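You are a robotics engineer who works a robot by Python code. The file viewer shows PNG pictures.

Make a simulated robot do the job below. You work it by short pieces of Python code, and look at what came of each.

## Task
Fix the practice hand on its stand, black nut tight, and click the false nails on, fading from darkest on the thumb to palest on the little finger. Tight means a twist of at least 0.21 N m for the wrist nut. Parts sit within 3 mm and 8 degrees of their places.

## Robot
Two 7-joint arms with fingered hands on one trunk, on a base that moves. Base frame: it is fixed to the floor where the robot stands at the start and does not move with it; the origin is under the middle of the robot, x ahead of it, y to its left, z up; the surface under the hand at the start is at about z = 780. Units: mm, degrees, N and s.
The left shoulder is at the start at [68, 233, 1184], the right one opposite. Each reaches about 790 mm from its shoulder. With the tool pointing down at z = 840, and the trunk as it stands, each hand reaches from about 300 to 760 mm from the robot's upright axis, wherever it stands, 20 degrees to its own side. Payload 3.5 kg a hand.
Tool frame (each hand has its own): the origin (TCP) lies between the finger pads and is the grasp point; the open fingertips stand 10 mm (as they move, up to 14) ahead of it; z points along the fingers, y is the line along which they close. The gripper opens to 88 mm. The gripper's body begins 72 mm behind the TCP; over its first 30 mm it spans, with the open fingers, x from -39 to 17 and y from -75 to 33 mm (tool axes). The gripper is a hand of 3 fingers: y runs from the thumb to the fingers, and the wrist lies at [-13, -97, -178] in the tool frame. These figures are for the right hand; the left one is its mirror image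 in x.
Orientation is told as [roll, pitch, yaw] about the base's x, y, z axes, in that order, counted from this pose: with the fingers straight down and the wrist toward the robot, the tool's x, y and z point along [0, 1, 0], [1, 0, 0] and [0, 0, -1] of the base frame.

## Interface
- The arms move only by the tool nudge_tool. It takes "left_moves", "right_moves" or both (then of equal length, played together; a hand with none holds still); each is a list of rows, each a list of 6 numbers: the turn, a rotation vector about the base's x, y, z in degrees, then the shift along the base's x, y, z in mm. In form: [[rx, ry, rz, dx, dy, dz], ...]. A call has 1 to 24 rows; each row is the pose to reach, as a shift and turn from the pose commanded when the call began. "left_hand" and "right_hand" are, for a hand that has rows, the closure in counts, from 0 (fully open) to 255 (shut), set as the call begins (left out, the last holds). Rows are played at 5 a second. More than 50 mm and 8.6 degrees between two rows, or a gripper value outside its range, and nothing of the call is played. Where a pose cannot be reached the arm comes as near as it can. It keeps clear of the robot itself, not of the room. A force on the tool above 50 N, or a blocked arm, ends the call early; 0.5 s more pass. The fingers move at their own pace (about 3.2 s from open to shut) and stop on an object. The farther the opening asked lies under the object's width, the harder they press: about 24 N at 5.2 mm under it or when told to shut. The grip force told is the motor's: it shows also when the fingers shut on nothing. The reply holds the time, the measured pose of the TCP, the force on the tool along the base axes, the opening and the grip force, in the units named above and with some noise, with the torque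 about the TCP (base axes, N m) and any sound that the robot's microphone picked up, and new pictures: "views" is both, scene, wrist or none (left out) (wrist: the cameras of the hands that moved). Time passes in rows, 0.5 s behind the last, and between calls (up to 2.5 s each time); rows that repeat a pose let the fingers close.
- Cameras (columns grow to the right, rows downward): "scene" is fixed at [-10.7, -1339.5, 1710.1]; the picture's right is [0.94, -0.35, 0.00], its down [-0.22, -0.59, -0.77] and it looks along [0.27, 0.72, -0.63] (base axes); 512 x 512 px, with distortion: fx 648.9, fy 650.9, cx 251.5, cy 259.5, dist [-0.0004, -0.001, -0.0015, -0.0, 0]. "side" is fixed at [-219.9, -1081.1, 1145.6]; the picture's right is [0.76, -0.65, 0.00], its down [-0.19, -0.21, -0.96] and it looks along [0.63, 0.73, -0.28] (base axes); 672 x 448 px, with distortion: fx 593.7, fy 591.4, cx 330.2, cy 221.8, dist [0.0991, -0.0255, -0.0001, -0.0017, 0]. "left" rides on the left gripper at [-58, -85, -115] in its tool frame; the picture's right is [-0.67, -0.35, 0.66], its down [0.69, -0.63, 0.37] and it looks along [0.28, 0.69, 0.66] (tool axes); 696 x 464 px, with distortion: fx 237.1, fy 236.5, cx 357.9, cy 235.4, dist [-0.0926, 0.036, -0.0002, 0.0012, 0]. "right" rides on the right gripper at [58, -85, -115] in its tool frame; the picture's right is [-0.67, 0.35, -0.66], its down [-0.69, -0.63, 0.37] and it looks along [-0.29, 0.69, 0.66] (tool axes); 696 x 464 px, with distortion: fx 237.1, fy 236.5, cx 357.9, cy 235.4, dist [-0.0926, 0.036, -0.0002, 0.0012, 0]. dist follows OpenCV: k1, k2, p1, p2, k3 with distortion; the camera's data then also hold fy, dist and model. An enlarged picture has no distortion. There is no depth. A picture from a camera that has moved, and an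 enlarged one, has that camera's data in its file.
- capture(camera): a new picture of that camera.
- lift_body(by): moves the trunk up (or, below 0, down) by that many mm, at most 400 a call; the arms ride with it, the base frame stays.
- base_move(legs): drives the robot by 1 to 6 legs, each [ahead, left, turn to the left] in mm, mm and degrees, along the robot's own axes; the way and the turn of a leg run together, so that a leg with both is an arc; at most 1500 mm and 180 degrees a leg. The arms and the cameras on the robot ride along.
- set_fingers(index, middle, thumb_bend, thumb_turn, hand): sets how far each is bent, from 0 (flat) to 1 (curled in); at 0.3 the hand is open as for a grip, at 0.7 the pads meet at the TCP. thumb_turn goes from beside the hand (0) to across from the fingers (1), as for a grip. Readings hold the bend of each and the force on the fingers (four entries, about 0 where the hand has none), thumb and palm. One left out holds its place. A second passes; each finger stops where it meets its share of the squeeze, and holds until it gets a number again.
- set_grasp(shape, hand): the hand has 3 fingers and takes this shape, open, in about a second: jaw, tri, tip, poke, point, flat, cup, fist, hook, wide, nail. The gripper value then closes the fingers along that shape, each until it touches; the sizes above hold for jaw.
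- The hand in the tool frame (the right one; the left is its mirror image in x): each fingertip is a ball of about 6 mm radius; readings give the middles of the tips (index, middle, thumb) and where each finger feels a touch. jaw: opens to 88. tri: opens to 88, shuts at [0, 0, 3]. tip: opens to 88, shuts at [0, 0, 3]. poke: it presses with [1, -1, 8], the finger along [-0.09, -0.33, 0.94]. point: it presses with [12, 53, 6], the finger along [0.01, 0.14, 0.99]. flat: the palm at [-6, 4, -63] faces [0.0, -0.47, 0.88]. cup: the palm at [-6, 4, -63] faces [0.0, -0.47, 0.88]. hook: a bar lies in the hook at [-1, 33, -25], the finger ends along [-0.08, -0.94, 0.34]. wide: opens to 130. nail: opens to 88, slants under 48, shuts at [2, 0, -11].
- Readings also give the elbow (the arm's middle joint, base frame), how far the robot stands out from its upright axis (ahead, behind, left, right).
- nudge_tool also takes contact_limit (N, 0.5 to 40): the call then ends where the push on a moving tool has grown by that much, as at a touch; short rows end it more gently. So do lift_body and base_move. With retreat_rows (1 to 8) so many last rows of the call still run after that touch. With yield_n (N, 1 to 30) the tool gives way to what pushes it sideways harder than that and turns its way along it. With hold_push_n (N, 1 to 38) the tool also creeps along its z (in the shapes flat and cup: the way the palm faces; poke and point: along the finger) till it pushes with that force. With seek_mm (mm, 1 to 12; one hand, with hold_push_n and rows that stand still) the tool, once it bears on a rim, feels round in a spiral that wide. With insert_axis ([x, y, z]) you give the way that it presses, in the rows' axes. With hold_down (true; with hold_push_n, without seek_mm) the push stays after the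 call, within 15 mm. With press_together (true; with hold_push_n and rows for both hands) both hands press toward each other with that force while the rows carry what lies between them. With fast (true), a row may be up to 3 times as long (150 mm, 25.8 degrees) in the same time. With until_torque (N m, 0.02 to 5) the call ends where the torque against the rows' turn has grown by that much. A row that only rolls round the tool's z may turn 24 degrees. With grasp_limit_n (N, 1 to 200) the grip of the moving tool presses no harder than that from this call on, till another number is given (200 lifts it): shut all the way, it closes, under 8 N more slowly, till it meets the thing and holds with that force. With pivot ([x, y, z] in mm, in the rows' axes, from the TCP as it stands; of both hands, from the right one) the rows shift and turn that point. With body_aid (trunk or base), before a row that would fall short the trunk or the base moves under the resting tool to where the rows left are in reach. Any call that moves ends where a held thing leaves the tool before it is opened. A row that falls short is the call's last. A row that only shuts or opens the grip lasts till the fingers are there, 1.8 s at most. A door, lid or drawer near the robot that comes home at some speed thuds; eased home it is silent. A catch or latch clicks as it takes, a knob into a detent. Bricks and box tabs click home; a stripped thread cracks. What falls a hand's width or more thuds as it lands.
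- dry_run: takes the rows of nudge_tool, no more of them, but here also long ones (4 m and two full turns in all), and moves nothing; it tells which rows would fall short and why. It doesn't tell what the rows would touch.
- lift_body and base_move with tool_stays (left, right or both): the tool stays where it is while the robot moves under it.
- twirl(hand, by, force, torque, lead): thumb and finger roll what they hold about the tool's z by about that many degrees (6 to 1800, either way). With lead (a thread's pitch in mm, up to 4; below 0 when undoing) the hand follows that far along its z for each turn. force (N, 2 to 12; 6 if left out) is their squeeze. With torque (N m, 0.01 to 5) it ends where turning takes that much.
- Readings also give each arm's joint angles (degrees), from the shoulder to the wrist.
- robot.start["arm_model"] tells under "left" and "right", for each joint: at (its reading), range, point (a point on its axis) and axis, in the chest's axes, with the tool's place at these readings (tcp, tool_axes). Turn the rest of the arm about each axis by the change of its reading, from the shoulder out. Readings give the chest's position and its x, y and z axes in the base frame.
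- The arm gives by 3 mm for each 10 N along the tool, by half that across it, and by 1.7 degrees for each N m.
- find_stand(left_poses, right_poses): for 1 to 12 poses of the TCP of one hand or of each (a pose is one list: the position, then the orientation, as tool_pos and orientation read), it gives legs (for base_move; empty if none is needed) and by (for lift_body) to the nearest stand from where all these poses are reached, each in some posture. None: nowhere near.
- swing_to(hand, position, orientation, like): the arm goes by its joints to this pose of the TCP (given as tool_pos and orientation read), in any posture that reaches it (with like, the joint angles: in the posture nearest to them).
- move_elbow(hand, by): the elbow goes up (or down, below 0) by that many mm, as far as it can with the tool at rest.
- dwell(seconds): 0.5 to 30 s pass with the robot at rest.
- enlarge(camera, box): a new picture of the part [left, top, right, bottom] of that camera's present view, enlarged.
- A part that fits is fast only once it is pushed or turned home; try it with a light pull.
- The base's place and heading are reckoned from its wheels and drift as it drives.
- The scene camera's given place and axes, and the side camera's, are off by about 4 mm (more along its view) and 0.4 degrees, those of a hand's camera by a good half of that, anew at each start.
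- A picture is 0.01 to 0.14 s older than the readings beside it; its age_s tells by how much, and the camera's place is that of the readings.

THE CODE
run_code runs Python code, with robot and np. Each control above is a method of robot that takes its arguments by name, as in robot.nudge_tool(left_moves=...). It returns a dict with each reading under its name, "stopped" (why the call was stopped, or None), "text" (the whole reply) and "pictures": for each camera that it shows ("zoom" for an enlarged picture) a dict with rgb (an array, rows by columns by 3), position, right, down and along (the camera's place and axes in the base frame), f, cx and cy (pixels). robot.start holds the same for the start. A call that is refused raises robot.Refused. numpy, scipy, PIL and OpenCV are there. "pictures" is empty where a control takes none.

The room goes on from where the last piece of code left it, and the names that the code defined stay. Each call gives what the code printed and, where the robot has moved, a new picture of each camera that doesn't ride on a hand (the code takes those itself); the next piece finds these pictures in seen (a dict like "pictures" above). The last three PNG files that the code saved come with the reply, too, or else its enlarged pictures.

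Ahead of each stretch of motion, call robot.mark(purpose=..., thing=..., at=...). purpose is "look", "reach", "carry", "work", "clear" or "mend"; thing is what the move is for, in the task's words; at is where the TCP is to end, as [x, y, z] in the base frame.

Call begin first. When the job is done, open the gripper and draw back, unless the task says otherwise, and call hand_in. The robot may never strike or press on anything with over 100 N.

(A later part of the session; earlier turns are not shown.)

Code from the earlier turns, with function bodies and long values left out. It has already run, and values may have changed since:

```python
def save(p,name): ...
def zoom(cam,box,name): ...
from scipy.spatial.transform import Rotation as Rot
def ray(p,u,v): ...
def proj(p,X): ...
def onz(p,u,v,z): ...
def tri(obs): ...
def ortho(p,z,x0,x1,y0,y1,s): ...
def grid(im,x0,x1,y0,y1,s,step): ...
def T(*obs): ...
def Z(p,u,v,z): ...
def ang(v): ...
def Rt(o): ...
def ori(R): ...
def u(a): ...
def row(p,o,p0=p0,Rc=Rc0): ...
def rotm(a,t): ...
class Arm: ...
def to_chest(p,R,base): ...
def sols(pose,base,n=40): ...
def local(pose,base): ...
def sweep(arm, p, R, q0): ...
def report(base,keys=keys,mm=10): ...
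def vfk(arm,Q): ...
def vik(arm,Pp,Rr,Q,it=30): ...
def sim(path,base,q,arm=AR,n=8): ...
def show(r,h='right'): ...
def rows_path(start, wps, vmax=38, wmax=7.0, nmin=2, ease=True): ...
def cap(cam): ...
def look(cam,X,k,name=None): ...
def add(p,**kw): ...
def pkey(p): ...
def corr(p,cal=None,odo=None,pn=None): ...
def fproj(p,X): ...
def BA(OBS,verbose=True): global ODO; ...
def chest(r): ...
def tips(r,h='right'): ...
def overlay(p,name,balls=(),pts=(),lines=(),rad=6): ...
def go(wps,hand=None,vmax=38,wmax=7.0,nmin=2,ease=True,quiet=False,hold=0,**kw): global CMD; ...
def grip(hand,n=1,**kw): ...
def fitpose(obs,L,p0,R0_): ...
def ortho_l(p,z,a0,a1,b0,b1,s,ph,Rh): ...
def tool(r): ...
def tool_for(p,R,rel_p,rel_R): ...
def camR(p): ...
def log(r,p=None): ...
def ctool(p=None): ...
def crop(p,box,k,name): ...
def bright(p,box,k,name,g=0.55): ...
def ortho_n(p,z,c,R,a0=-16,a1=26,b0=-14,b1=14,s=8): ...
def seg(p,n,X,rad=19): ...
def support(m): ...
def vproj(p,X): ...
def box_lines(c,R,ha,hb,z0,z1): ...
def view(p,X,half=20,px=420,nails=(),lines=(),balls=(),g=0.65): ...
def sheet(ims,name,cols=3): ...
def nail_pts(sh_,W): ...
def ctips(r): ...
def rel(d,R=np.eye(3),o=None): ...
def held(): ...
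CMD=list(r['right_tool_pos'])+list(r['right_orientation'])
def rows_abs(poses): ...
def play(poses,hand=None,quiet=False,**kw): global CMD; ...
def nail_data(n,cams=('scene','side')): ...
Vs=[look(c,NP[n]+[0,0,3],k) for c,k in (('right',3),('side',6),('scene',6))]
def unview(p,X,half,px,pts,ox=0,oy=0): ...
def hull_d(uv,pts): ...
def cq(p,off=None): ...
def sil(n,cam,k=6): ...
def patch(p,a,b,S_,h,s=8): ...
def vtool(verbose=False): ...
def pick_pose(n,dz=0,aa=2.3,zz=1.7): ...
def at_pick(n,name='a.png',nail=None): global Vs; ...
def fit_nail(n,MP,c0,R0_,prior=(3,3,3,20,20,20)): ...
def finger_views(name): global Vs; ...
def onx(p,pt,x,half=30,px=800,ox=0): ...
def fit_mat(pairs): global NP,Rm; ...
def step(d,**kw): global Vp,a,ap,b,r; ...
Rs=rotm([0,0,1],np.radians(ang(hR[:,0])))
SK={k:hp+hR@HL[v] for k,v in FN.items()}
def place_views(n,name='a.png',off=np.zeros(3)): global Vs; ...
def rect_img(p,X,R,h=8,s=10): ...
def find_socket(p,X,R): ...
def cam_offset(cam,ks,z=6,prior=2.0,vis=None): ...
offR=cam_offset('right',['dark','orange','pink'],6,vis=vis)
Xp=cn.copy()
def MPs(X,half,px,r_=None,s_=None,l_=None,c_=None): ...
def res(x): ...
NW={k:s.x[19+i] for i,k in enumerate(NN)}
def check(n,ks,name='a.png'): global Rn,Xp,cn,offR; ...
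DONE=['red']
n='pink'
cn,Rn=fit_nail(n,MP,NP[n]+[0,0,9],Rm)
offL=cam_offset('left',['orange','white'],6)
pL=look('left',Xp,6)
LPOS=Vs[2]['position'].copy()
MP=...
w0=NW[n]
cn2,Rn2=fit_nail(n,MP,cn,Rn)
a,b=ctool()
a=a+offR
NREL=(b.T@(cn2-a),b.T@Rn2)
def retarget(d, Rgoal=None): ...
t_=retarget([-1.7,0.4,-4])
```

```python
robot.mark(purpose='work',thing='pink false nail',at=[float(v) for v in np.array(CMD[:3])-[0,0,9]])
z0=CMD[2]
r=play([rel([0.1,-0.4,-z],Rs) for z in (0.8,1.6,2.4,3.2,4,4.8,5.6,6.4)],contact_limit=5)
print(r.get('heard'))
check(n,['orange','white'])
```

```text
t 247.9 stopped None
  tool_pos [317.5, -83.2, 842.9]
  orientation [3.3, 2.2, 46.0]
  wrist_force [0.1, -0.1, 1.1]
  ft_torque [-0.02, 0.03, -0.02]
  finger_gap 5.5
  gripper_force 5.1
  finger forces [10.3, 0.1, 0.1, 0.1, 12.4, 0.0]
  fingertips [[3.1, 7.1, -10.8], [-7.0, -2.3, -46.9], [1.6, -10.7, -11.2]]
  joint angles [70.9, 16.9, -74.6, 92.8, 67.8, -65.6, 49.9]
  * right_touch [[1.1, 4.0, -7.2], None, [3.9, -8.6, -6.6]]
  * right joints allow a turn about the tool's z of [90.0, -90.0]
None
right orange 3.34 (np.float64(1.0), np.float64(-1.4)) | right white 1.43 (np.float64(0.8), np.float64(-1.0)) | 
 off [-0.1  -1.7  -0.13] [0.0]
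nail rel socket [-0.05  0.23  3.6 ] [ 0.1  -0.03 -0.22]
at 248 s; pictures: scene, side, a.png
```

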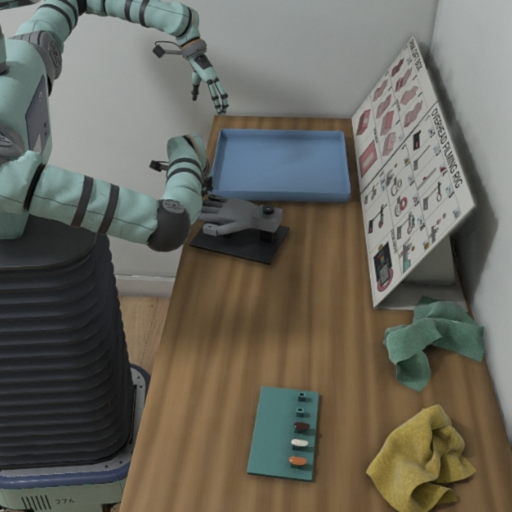

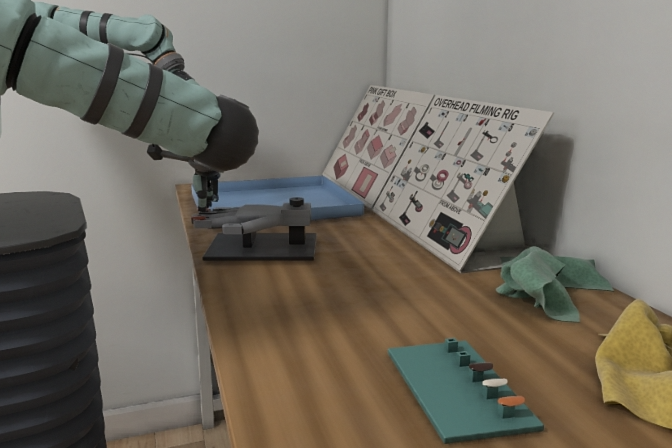

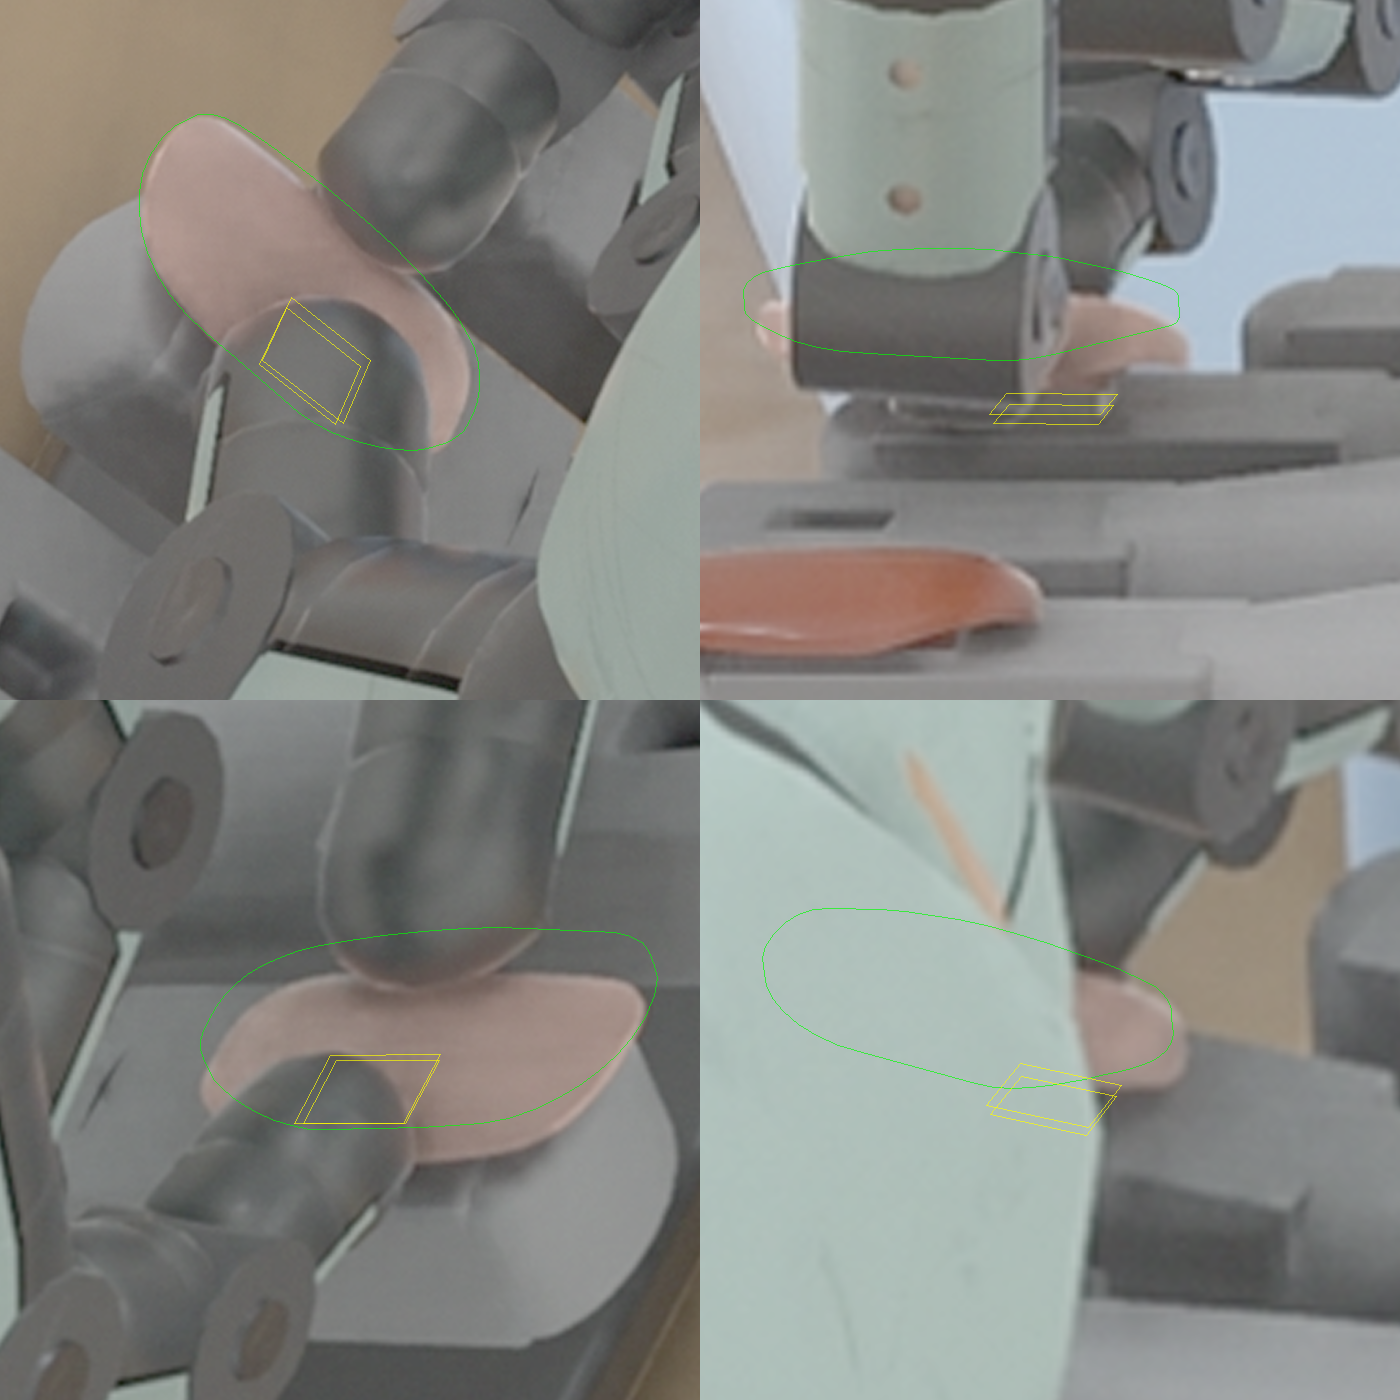

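```python
z1=CMD[2]
r=play([rel([0,0,-z],Rs) for z in (0.8,1.6,2.3,3.0,3.6)],contact_limit=10)
print(r.get('heard')); print(r['text'][:600])
```

```text
t 249.1 stopped None
  tool_pos [315.9, -83.0, 842.7]
  orientation [3.4, 2.1, 46.2]
  wrist_force [-0.9, 2.1, 6.9]
  ft_torque [0.03, -0.02, 0.0]
  finger_gap 5.7
  gripper_force 4.7
  finger forces [16.5, 0.1, 0.0, 0.0, 14.8, 0.0]
  fingertips [[2.7, 8.7, -10.6], [-7.0, -2.3, -46.9], [1.6, -10.7, -11.2]]
  joint angles [70.6, 16.9, -74.6, 92.7, 67.6, -65.3, 49.6]
  * right_touch [[2.4, 5.4, -5.8], None, [4.1, -7.4, -5.9]]
  * right joints allow a turn about the tool's z of [90.0, -90.0]
  * heard snap
snap
t: 249.1
left_tool_pos: [400.2, 115.5, 990.9]
left_orientation: [0.0, -0.1, -64.9]
left_wrist_force: [-0.2, 0.4, 0.2]
left_ft_torque: [-0.03, 0.01, 0.02]
left_finger_gap: 87.6
left_gripper_force: 0.1
left_shape: jaw
left_bend: [0.3, 0.3, 0.3, 0.97]
left_finger forces: [0.0, 0.2, 0.0, 0.0, 0.1, 0.0]
left_fingertips: [[-4.3, 48.8, 2.9], [8.8, 50.3, 3.2], [-0.2, -49.8, 1.2]]
left_joint angles: [20.0, 97.6, -17.2, 113.4, 127.8, -57.1, -14.5]
left_elbow: [141.7, 380.2, 1204.5]
right_tool_pos: [315.9, -83.0, 842.7]
right_orientation: [3.4, 2.1, 46.2]
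right_wrist_force: [-0.9, 2.1, 6.9]
right_ft_torq
at 249 s; pictures: scene, side
```

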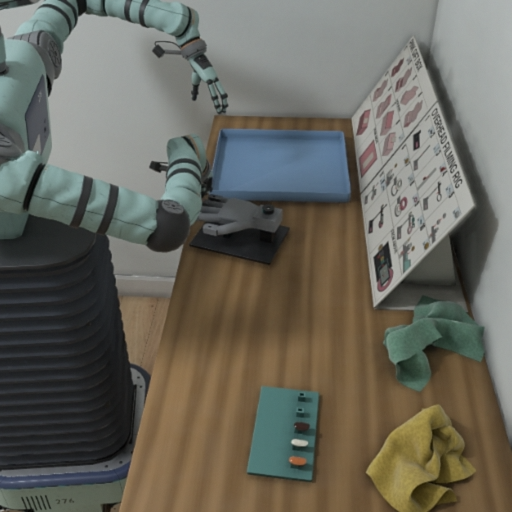

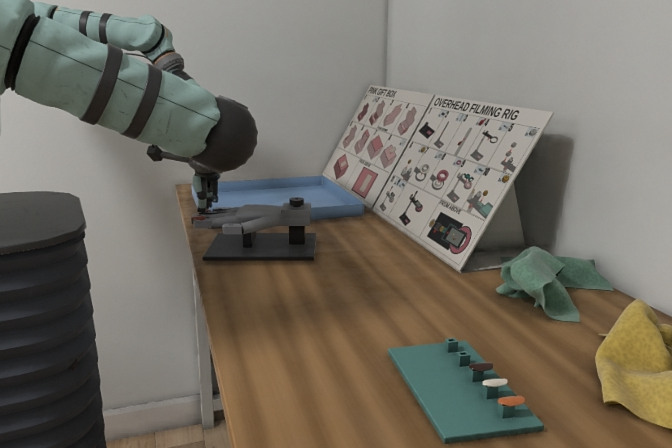

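```python
r=play([rel([0,0,z],Rs) for z in (1.2,2.2,3.0,3.5)])
print(r.get('heard'))
check(n,['orange','white'])
```

```text
t 250.0 stopped None
  tool_pos [315.7, -83.1, 843.2]
  orientation [3.2, 2.2, 46.2]
  wrist_force [-1.9, 2.7, -0.3]
  ft_torque [-0.03, -0.06, 0.04]
  finger_gap 4.6
  gripper_force 4.5
  finger forces [14.9, 0.0, 0.0, 0.1, 13.6, 0.1]
  fingertips [[3.9, 7.7, -10.2], [-7.0, -2.3, -46.9], [1.6, -10.7, -11.2]]
  joint angles [70.7, 17.0, -74.6, 93.0, 67.7, -65.5, 49.8]
  * right_touch [[2.0, 4.5, -6.0], None, [4.1, -6.7, -6.3]]
  * right joints allow a turn about the tool's z of [90.0, -90.0]
None
right orange 3.14 (np.float64(0.4), np.float64(-0.6)) | right white 1.02 (np.float64(2.9), np.float64(1.3)) | 
 off [-0.06 -0.71 -0.06] [0.0]
nail rel socket [-0.03  0.27  1.85] [ 0.1  -0.05 -0.06]
at 250 s; pictures: scene, side, a.png
```

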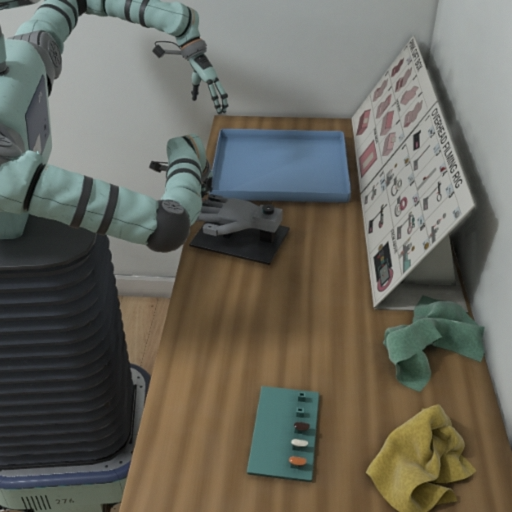

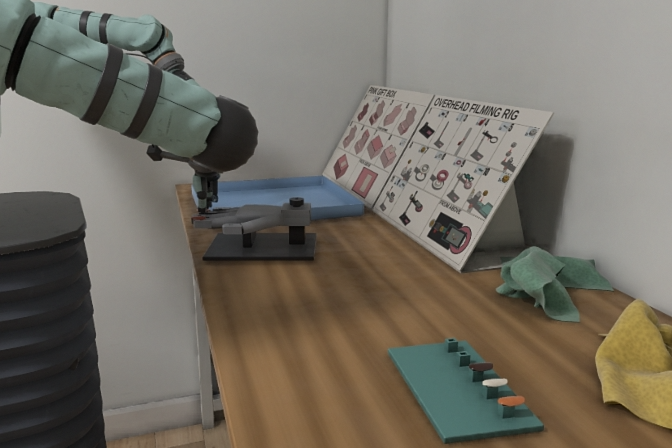

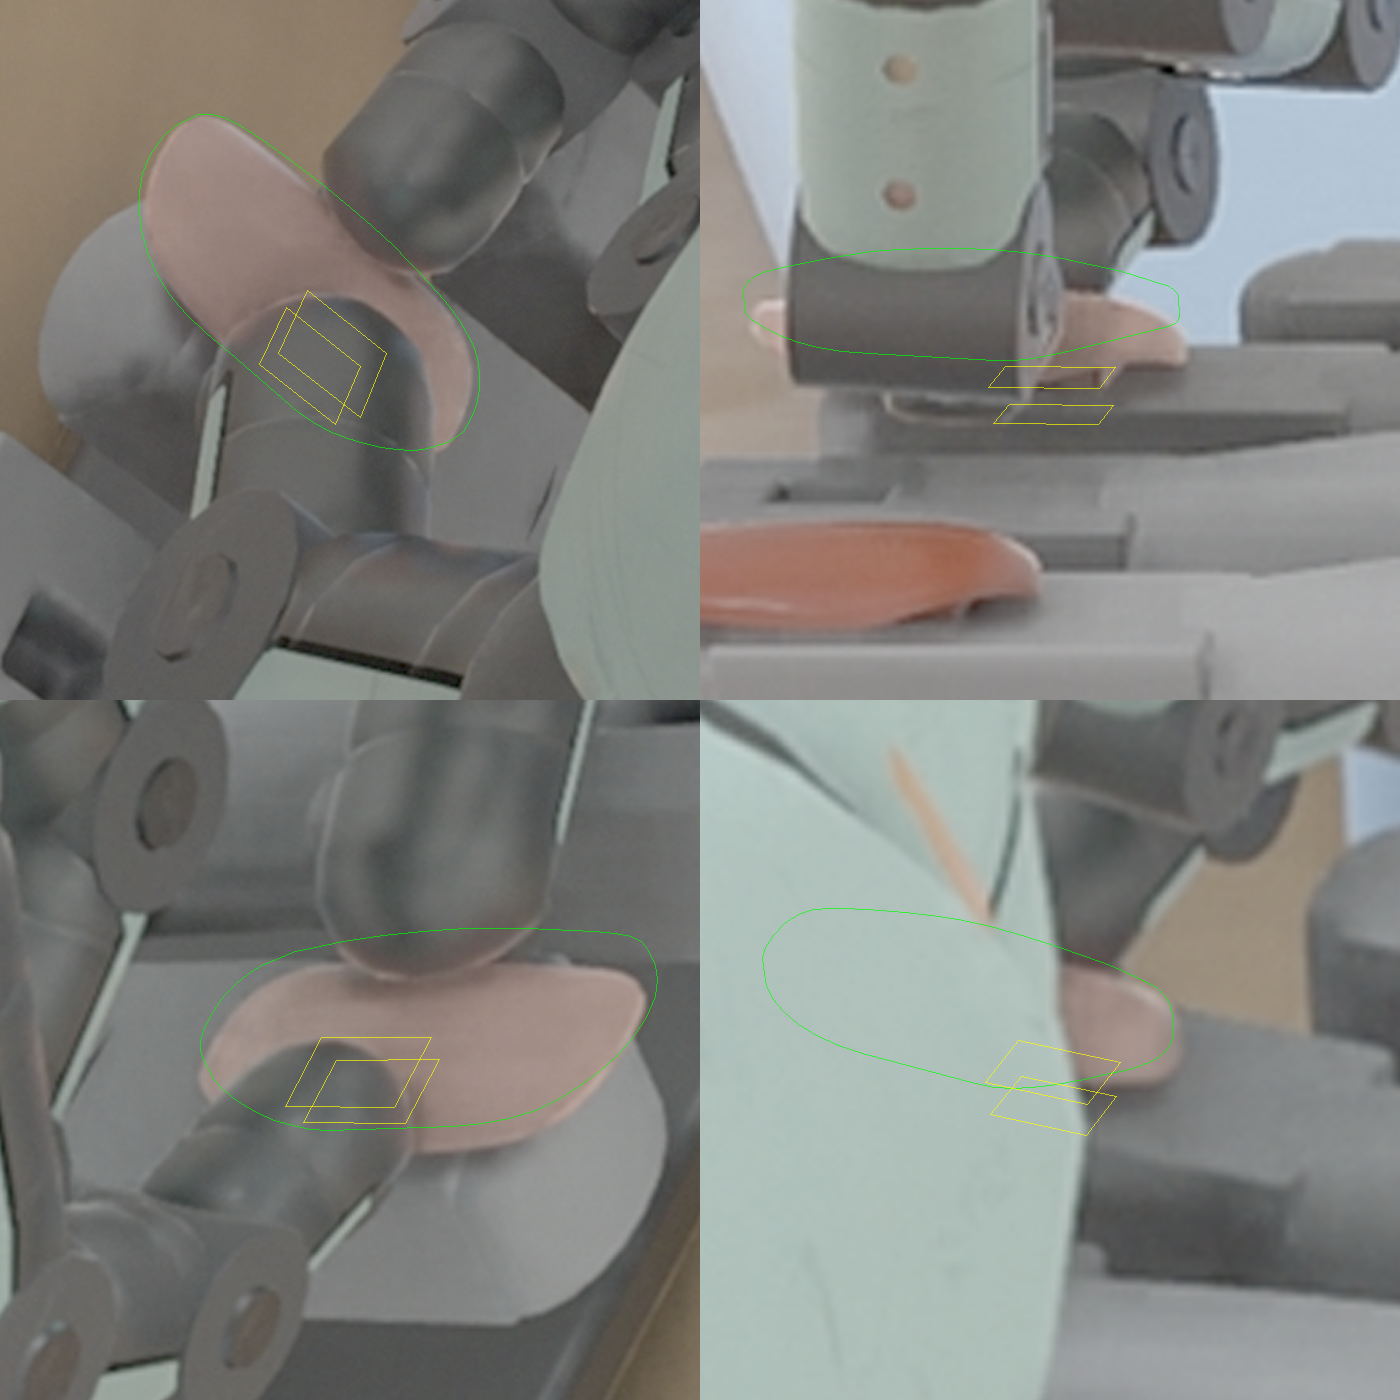

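```python
r=play([rel([0.2,0,0.5],Rs),rel([0.4,0,0.9],Rs)])
print(r.get('heard'))
if r['right_wrist_force'][2]<-1.2:
    robot.mark(purpose='clear',thing='pink false nail',at=[float(v) for v in np.array(CMD[:3])+[0,0,24]])
    r=play([rel([0,0,-0.6])]*3,hand=198)
    DONE.append('pink')
check(n,['orange'])
```

```text
t 250.7 stopped None
  tool_pos [315.3, -83.8, 845.1]
  orientation [3.3, 2.2, 46.1]
  wrist_force [-1.7, 2.3, -0.5]
  ft_torque [0.0, 0.03, 0.0]
  finger_gap 4.6
  gripper_force 4.9
  finger forces [14.6, 0.0, 0.1, 0.0, 9.6, 0.0]
  fingertips [[3.9, 7.7, -10.2], [-7.0, -2.3, -46.9], [2.8, -9.9, -11.5]]
  joint angles [70.9, 17.0, -74.5, 93.0, 68.0, -65.7, 49.9]
  * right_touch [[0.4, 4.4, -6.6], None, [3.1, -7.0, -5.9]]
  * right joints allow a turn about the tool's z of [90.0, -90.0]
  * heard pop
pop
right orange 3.66 (np.float64(0.4), np.float64(0.0)) | 
 off [ 0.23 -0.27  0.12] [0.0]
nail rel socket [0.47 0.78 5.08] [ 0.07 -0.14 -0.1 ]
at 251 s; pictures: scene, side, a.png
```

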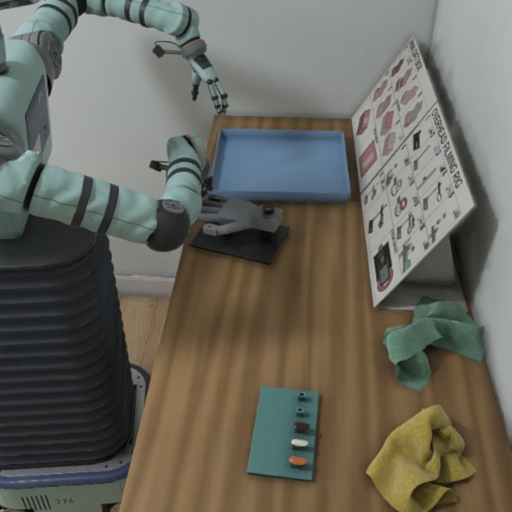

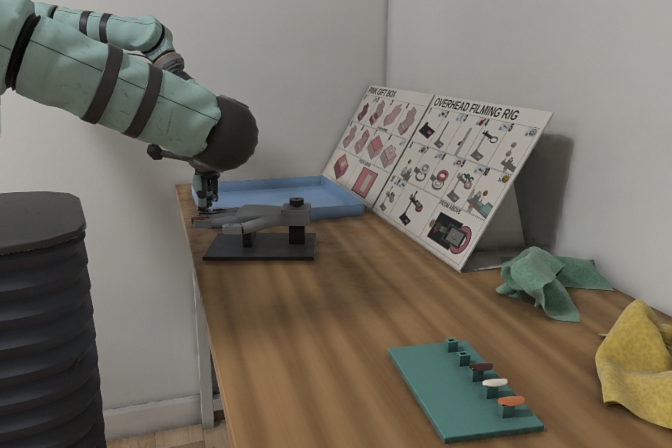

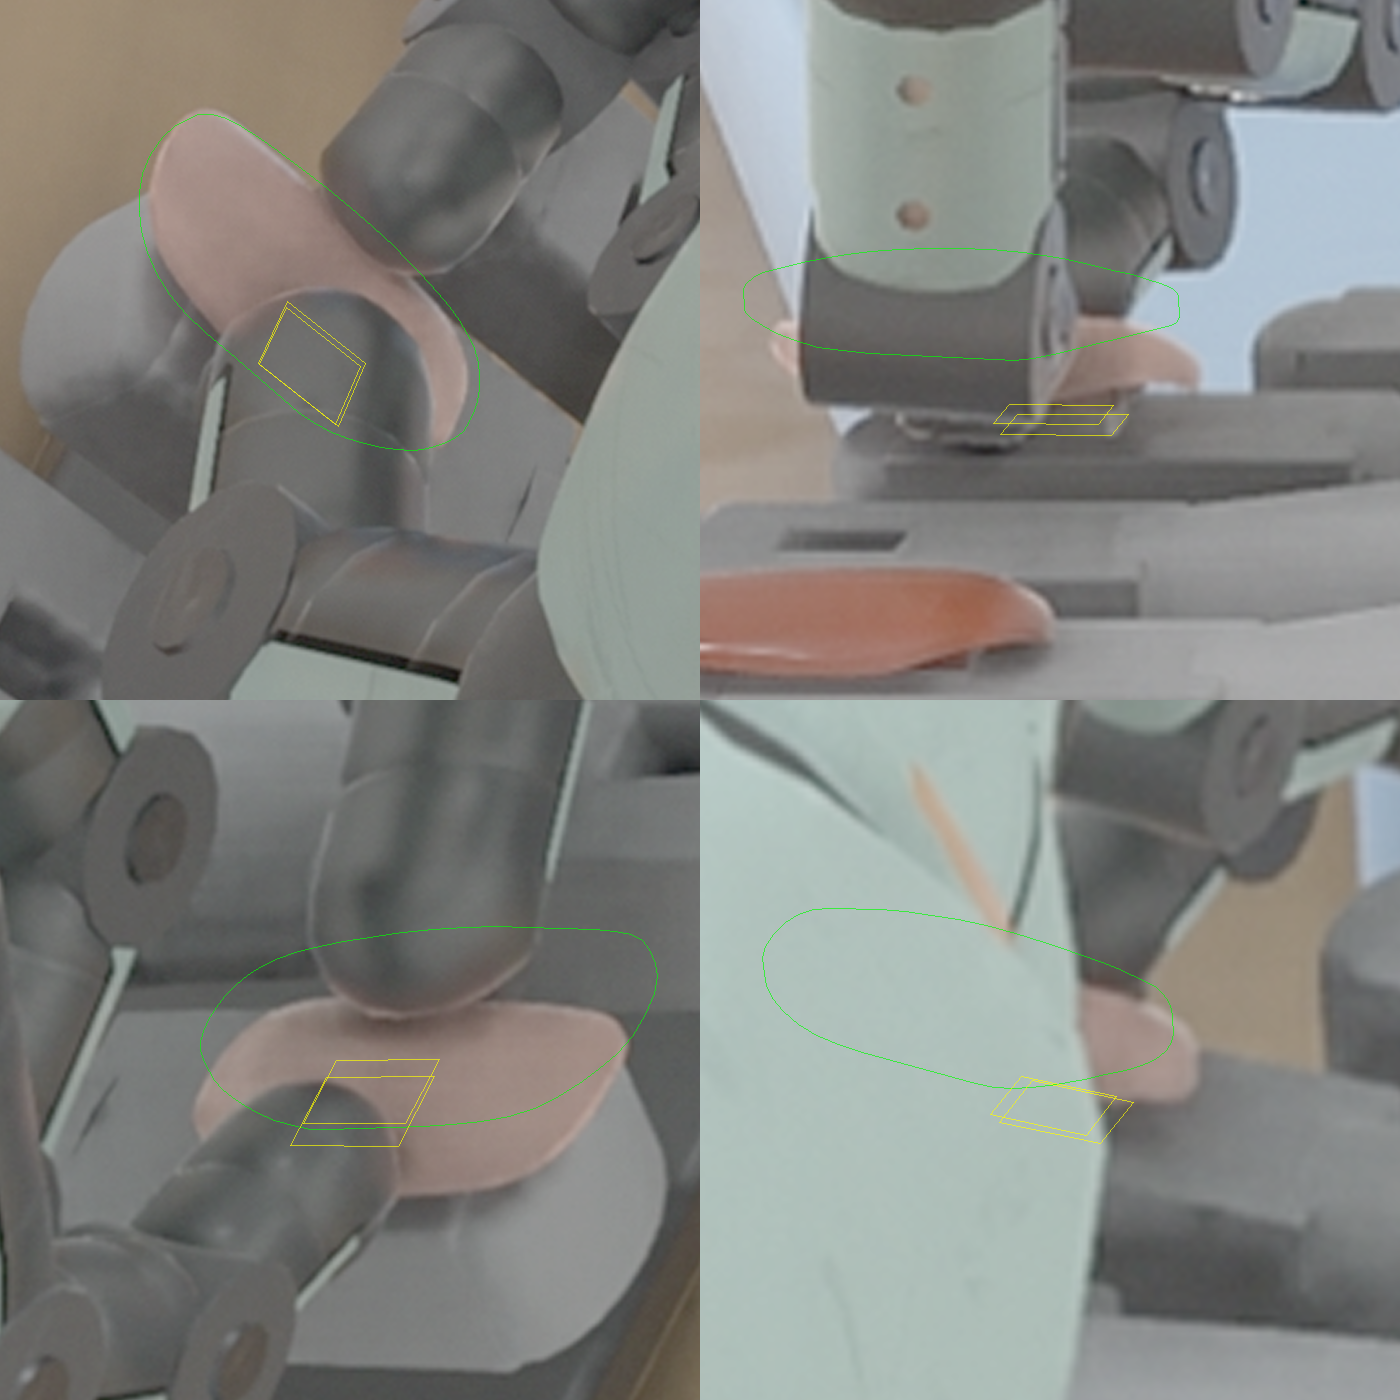

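```python
robot.mark(purpose='mend',thing='pink false nail',at=[float(v) for v in np.array(CMD[:3])+[0,0,6]])
r=play([rel([0.3,0,z],Rs) for z in (1.0,2.4,4.0,5.6)])
print(r.get('heard'),CMD)
check(n,['orange','white'])
```

```text
t 251.7 stopped None
  tool_pos [316.1, -83.6, 851.9]
  orientation [3.3, 2.2, 46.1]
  wrist_force [-1.0, -0.3, 0.0]
  ft_torque [0.02, 0.03, 0.0]
  finger_gap 4.6
  gripper_force 5.1
  finger forces [9.0, 0.0, 0.1, 0.0, 8.7, 0.0]
  fingertips [[3.9, 7.7, -10.2], [-7.0, -2.3, -46.9], [2.8, -9.9, -11.5]]
  joint angles [71.6, 17.2, -74.1, 93.6, 68.7, -66.5, 50.5]
  * right_touch [[1.5, 4.3, -4.7], None, [4.1, -7.5, -5.0]]
  * right joints allow a turn about the tool's z of [90.0, -100.0]
None [315.6688623367947, -83.04752805481546, 849.9749692851161, 3.206325523660656, 2.1415742215292433, 46.27019200802636]
right orange 3.96 (np.float64(-0.6), np.float64(-1.2)) | right white 2.18 (np.float64(-0.7), np.float64(-2.3)) | 
 off [ 0.03 -0.62 -2.13] [0.21, 0.21]
nail rel socket [-1.29 -0.38  8.77] [ 0.06 -0.11 -0.17]
at 252 s; pictures: scene, side, a.png
```

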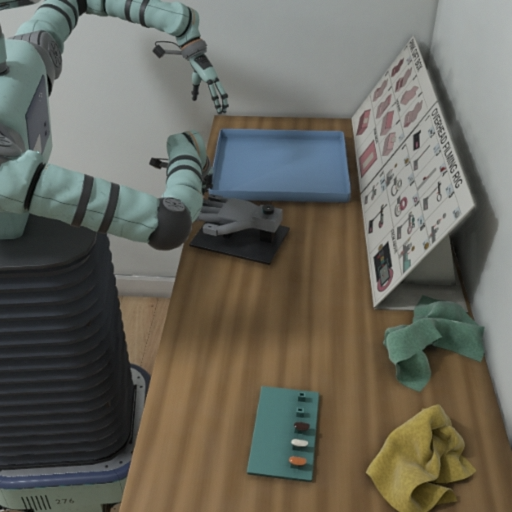

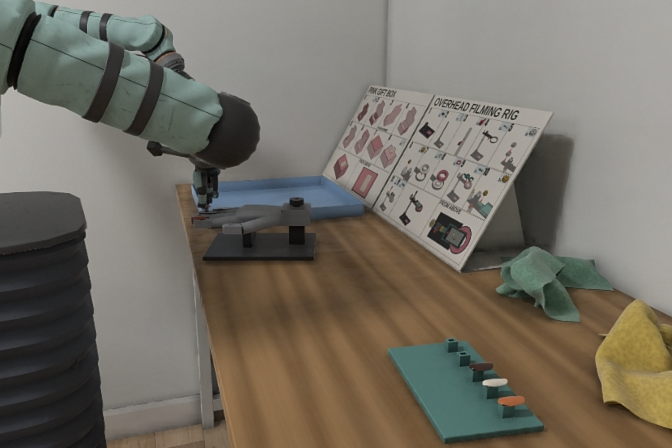

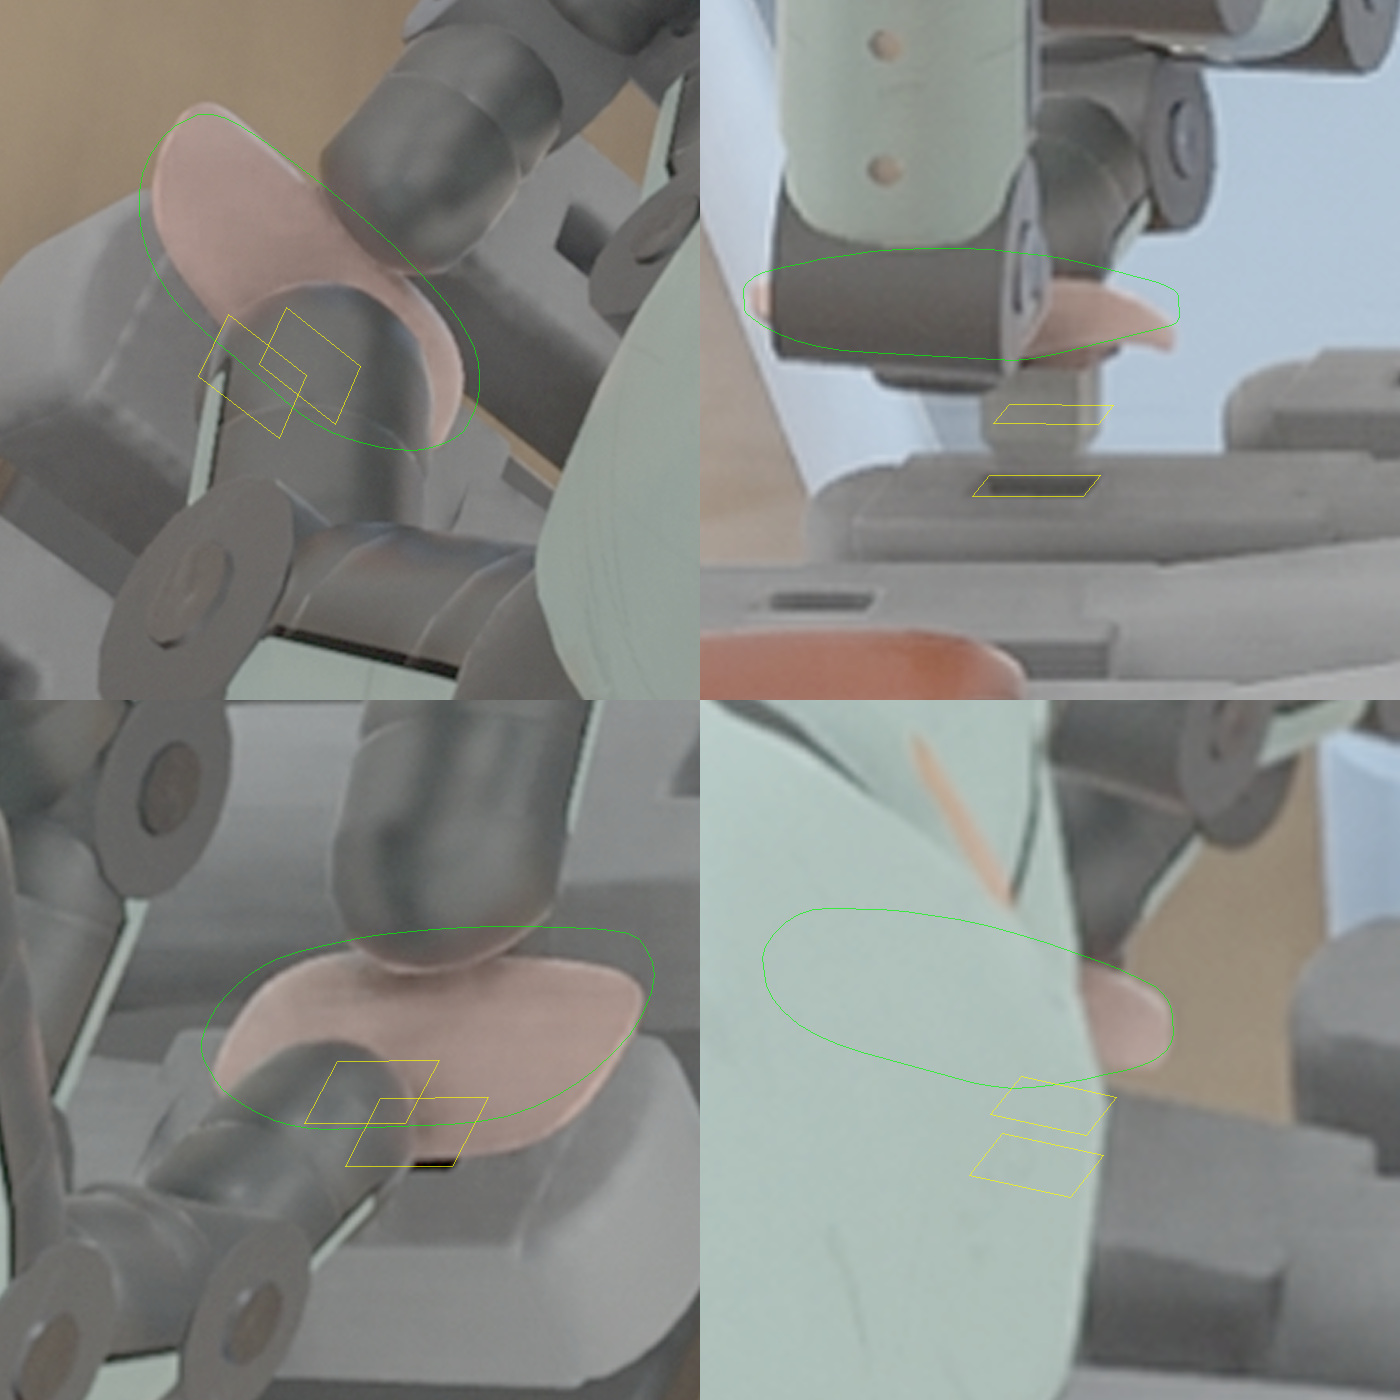

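```python
MP=MPs(Xp,22,700,r_=[(205,102),(183,111),(162,150),(153,200),(163,245),(190,295),(215,328),(240,118),(300,178),(430,290),(455,335),(464,380),(457,420),(441,445)],
 s_=[(750,297),(757,280),(762,320),(1070,279),(1120,287),(1155,308),(1173,335),(1170,350)],
 l_=[(216,1085),(228,1035),(262,982),(310,956),(360,950),(520,955),(600,964),(635,975),(644,995),(635,1030),(600,1095),(555,1138),(500,1154),(430,1160)],
 c_=[(1085,963),(1140,980),(1166,1005),(1172,1035),(1162,1063),(1130,1073),(1105,1075)])
cn2,Rn2=fit_nail(n,MP,cn,Rn); print((cn2-SK[n])@Rs,Rot.from_matrix(Rs.T@Rn2).as_euler('xyz',degrees=True),'peg end',(cn2+Rn2@[0,0,-5.7]-SK[n])@Rs)
sheet([view(p,Xp,half=22,px=700,g=0.5,nails=[(n,cn2,Rn2)],lines=box_lines(cn2,Rn2,3.0,2.0,-5.7,-5.7)+box_lines(SK[n],Rs,3.5,2.5,0,0)) for p in Vs],'a.png',2)
```

```text
nail [ 0.1  -0.4  -0.61  7.27 -0.68 -4.04] rms 0.32009875190189735
[-1.19 -0.79  8.15] [ 7.34 -0.78 -4.21] peg end [-1.06 -0.06  2.5 ]
at 252 s; pictures: a.png
```

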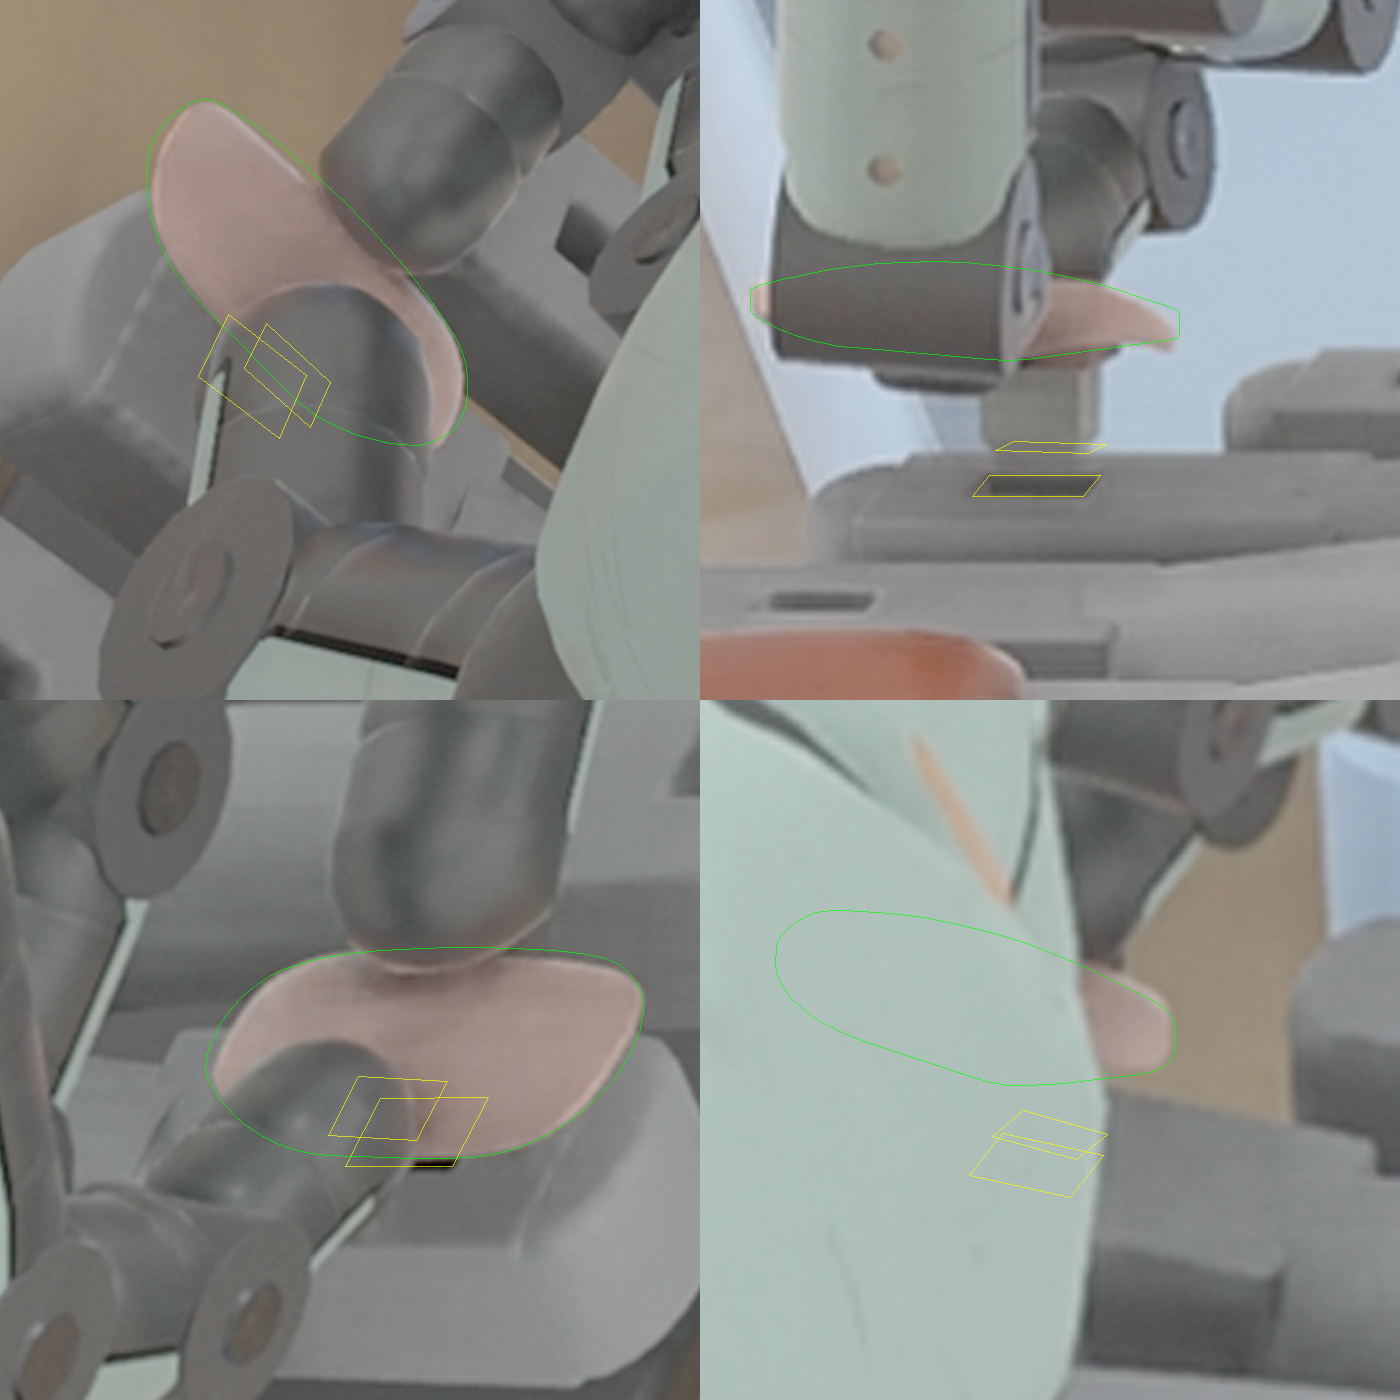

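```python
a,b=ctool(); a=a+offR; NREL=(b.T@(cn2-a),b.T@Rn2)
t_=retarget([0.55,0.6,-0.8],Rs@Rot.from_euler('xyz',[1.5,-0.8,-0.7],degrees=True).as_matrix()); print(t_)
c=np.array(CMD)
robot.mark(purpose='work',thing='pink false nail',at=[float(v) for v in t_[:3]-[0,0,8]])
r=play([(c+t_)/2,t_]+[t_-[0,0,z,0,0,0] for z in (0.4,1.0,1.7,2.5,3.3,4.1,4.9,5.7)],contact_limit=5)
print(r.get('heard'),np.array(r['right_wrist_force'])@Rs)
check(n,['orange'])
```

```text
[315.01 -82.79 849.39   3.17  -3.63  49.54]
t 254.1 stopped None
  tool_pos [316.4, -83.3, 843.3]
  orientation [3.4, -3.7, 49.7]
  wrist_force [0.6, 0.8, -0.3]
  ft_torque [-0.01, 0.01, -0.02]
  finger_gap 5.0
  gripper_force 4.4
  finger forces [9.9, 0.0, 0.0, 0.1, 8.6, 0.1]
  fingertips [[3.9, 7.7, -10.2], [-7.0, -2.3, -46.9], [3.3, -10.8, -12.0]]
  joint angles [67.5, 19.3, -73.6, 95.4, 63.1, -58.7, 43.9]
  * right_touch [[1.5, 4.0, -6.1], None, [3.5, -6.5, -6.5]]
  * right joints allow a turn about the tool's z of [90.0, -100.0]
None [ 0.08 -1.   -0.3 ]
right orange 3.18 (np.float64(-0.1), np.float64(-1.6)) | 
 off [-0.67 -1.02 -0.65] [0.0]
nail rel socket [-0.07  0.1   2.29] [ 1.46 -0.95 -0.62]
at 254 s; pictures: scene, side, a.png
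```

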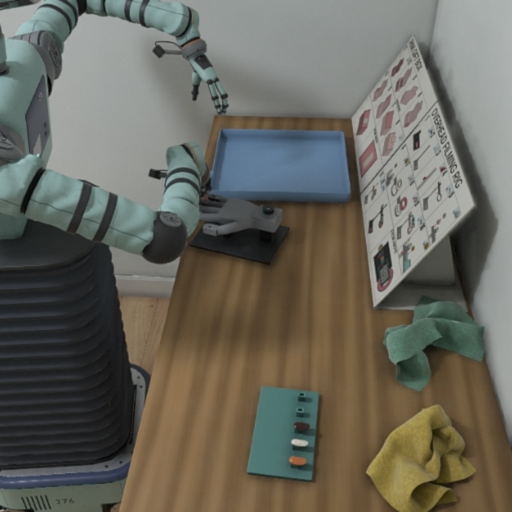

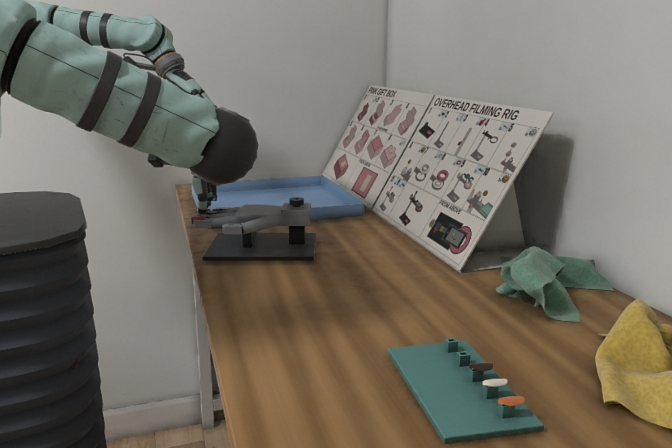

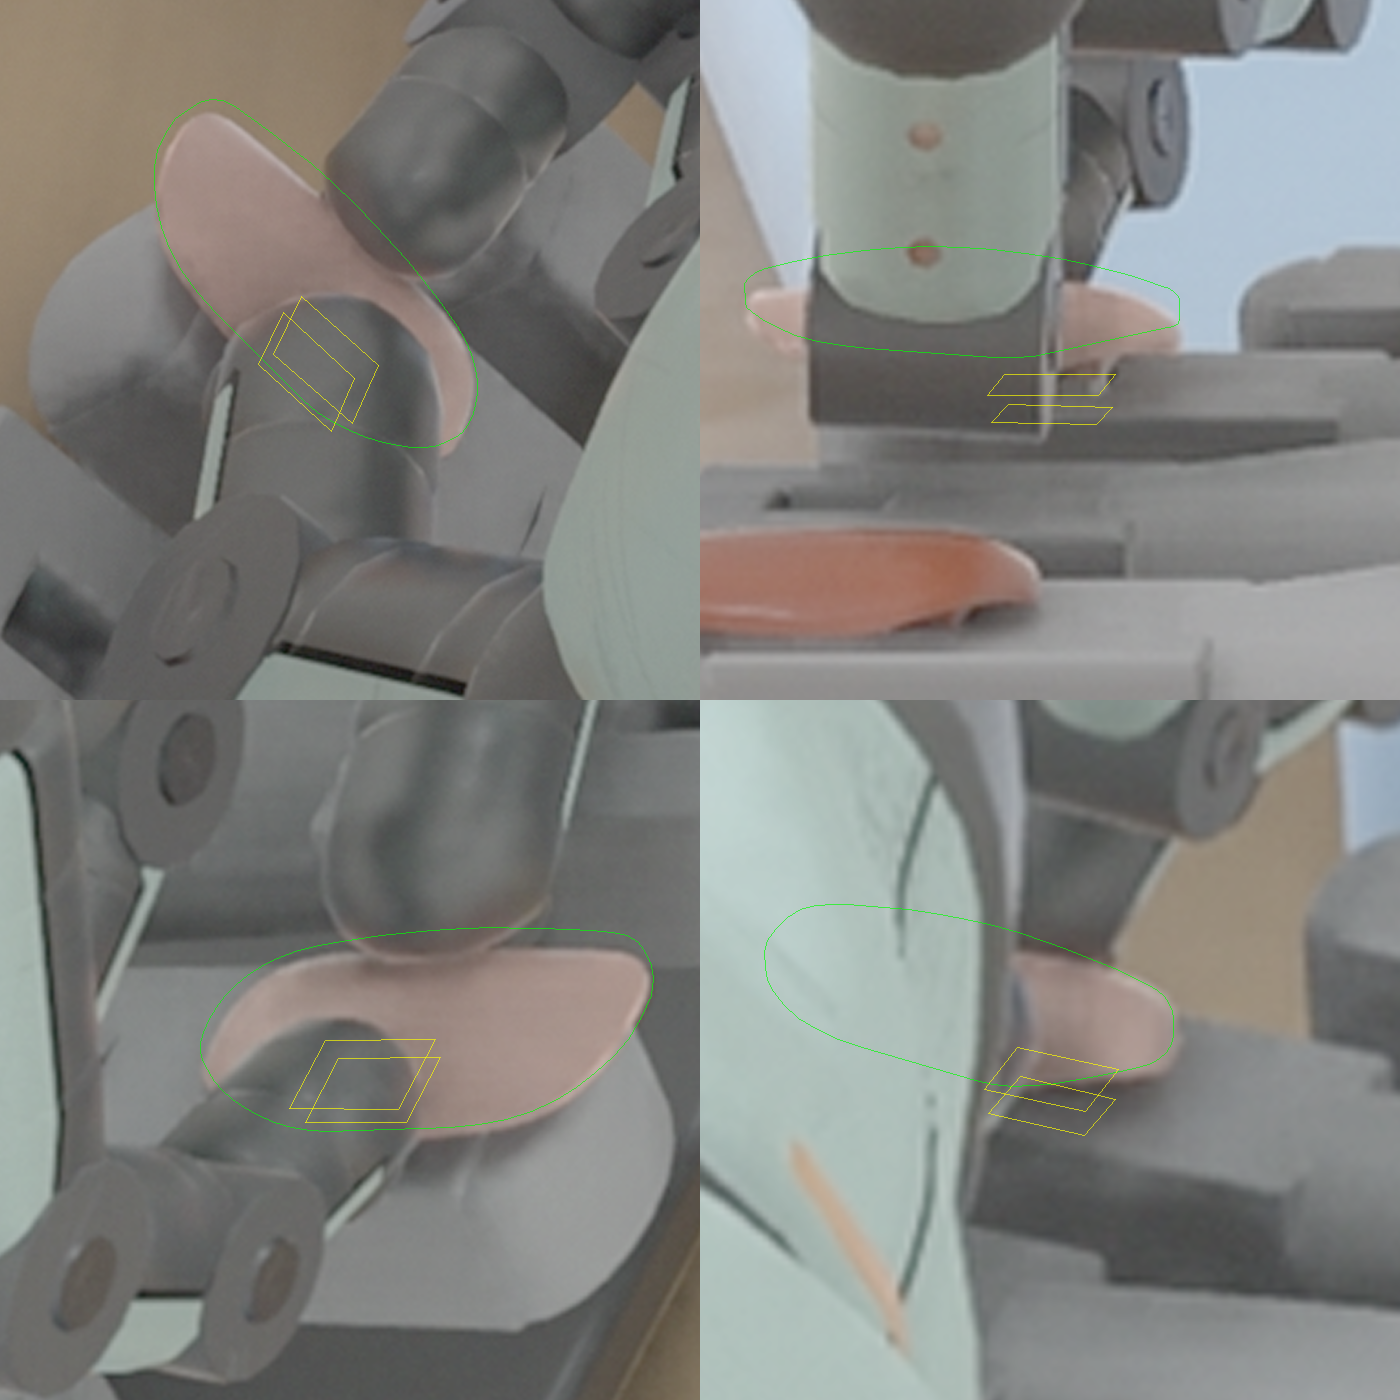

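```python
z1=CMD[2]
r=play([rel([0,-0.15,-z],Rs) for z in (0.8,1.6,2.3,3.0,3.7)],contact_limit=10)
print(r.get('heard'),np.array(r['right_wrist_force'])@Rs)
check(n,['orange'])
```

```text
t 255.2 stopped None
  tool_pos [316.7, -82.8, 841.7]
  orientation [3.2, -3.7, 49.5]
  wrist_force [1.7, -0.7, 3.6]
  ft_torque [-0.01, 0.0, 0.0]
  finger_gap 5.9
  gripper_force 5.6
  finger forces [9.3, 0.0, 0.0, 0.0, 12.3, 0.0]
  fingertips [[3.9, 7.7, -10.2], [-7.0, -2.3, -46.9], [2.2, -11.1, -12.1]]
  joint angles [67.3, 19.1, -73.7, 95.3, 62.8, -58.6, 43.9]
  * right_touch [[2.2, 3.7, -6.1], None, [2.6, -6.7, -6.5]]
  * right joints allow a turn about the tool's z of [90.0, -100.0]
  * heard snap
snap [-1.74 -0.6   3.6 ]
right orange 2.79 (np.float64(0.6), np.float64(0.7)) | 
 off [0.6  0.05 0.44] [0.0]
nail rel socket [-0.16 -0.47  0.09] [ 1.46 -0.95 -0.73]
at 255 s; pictures: scene, side, a.png
```

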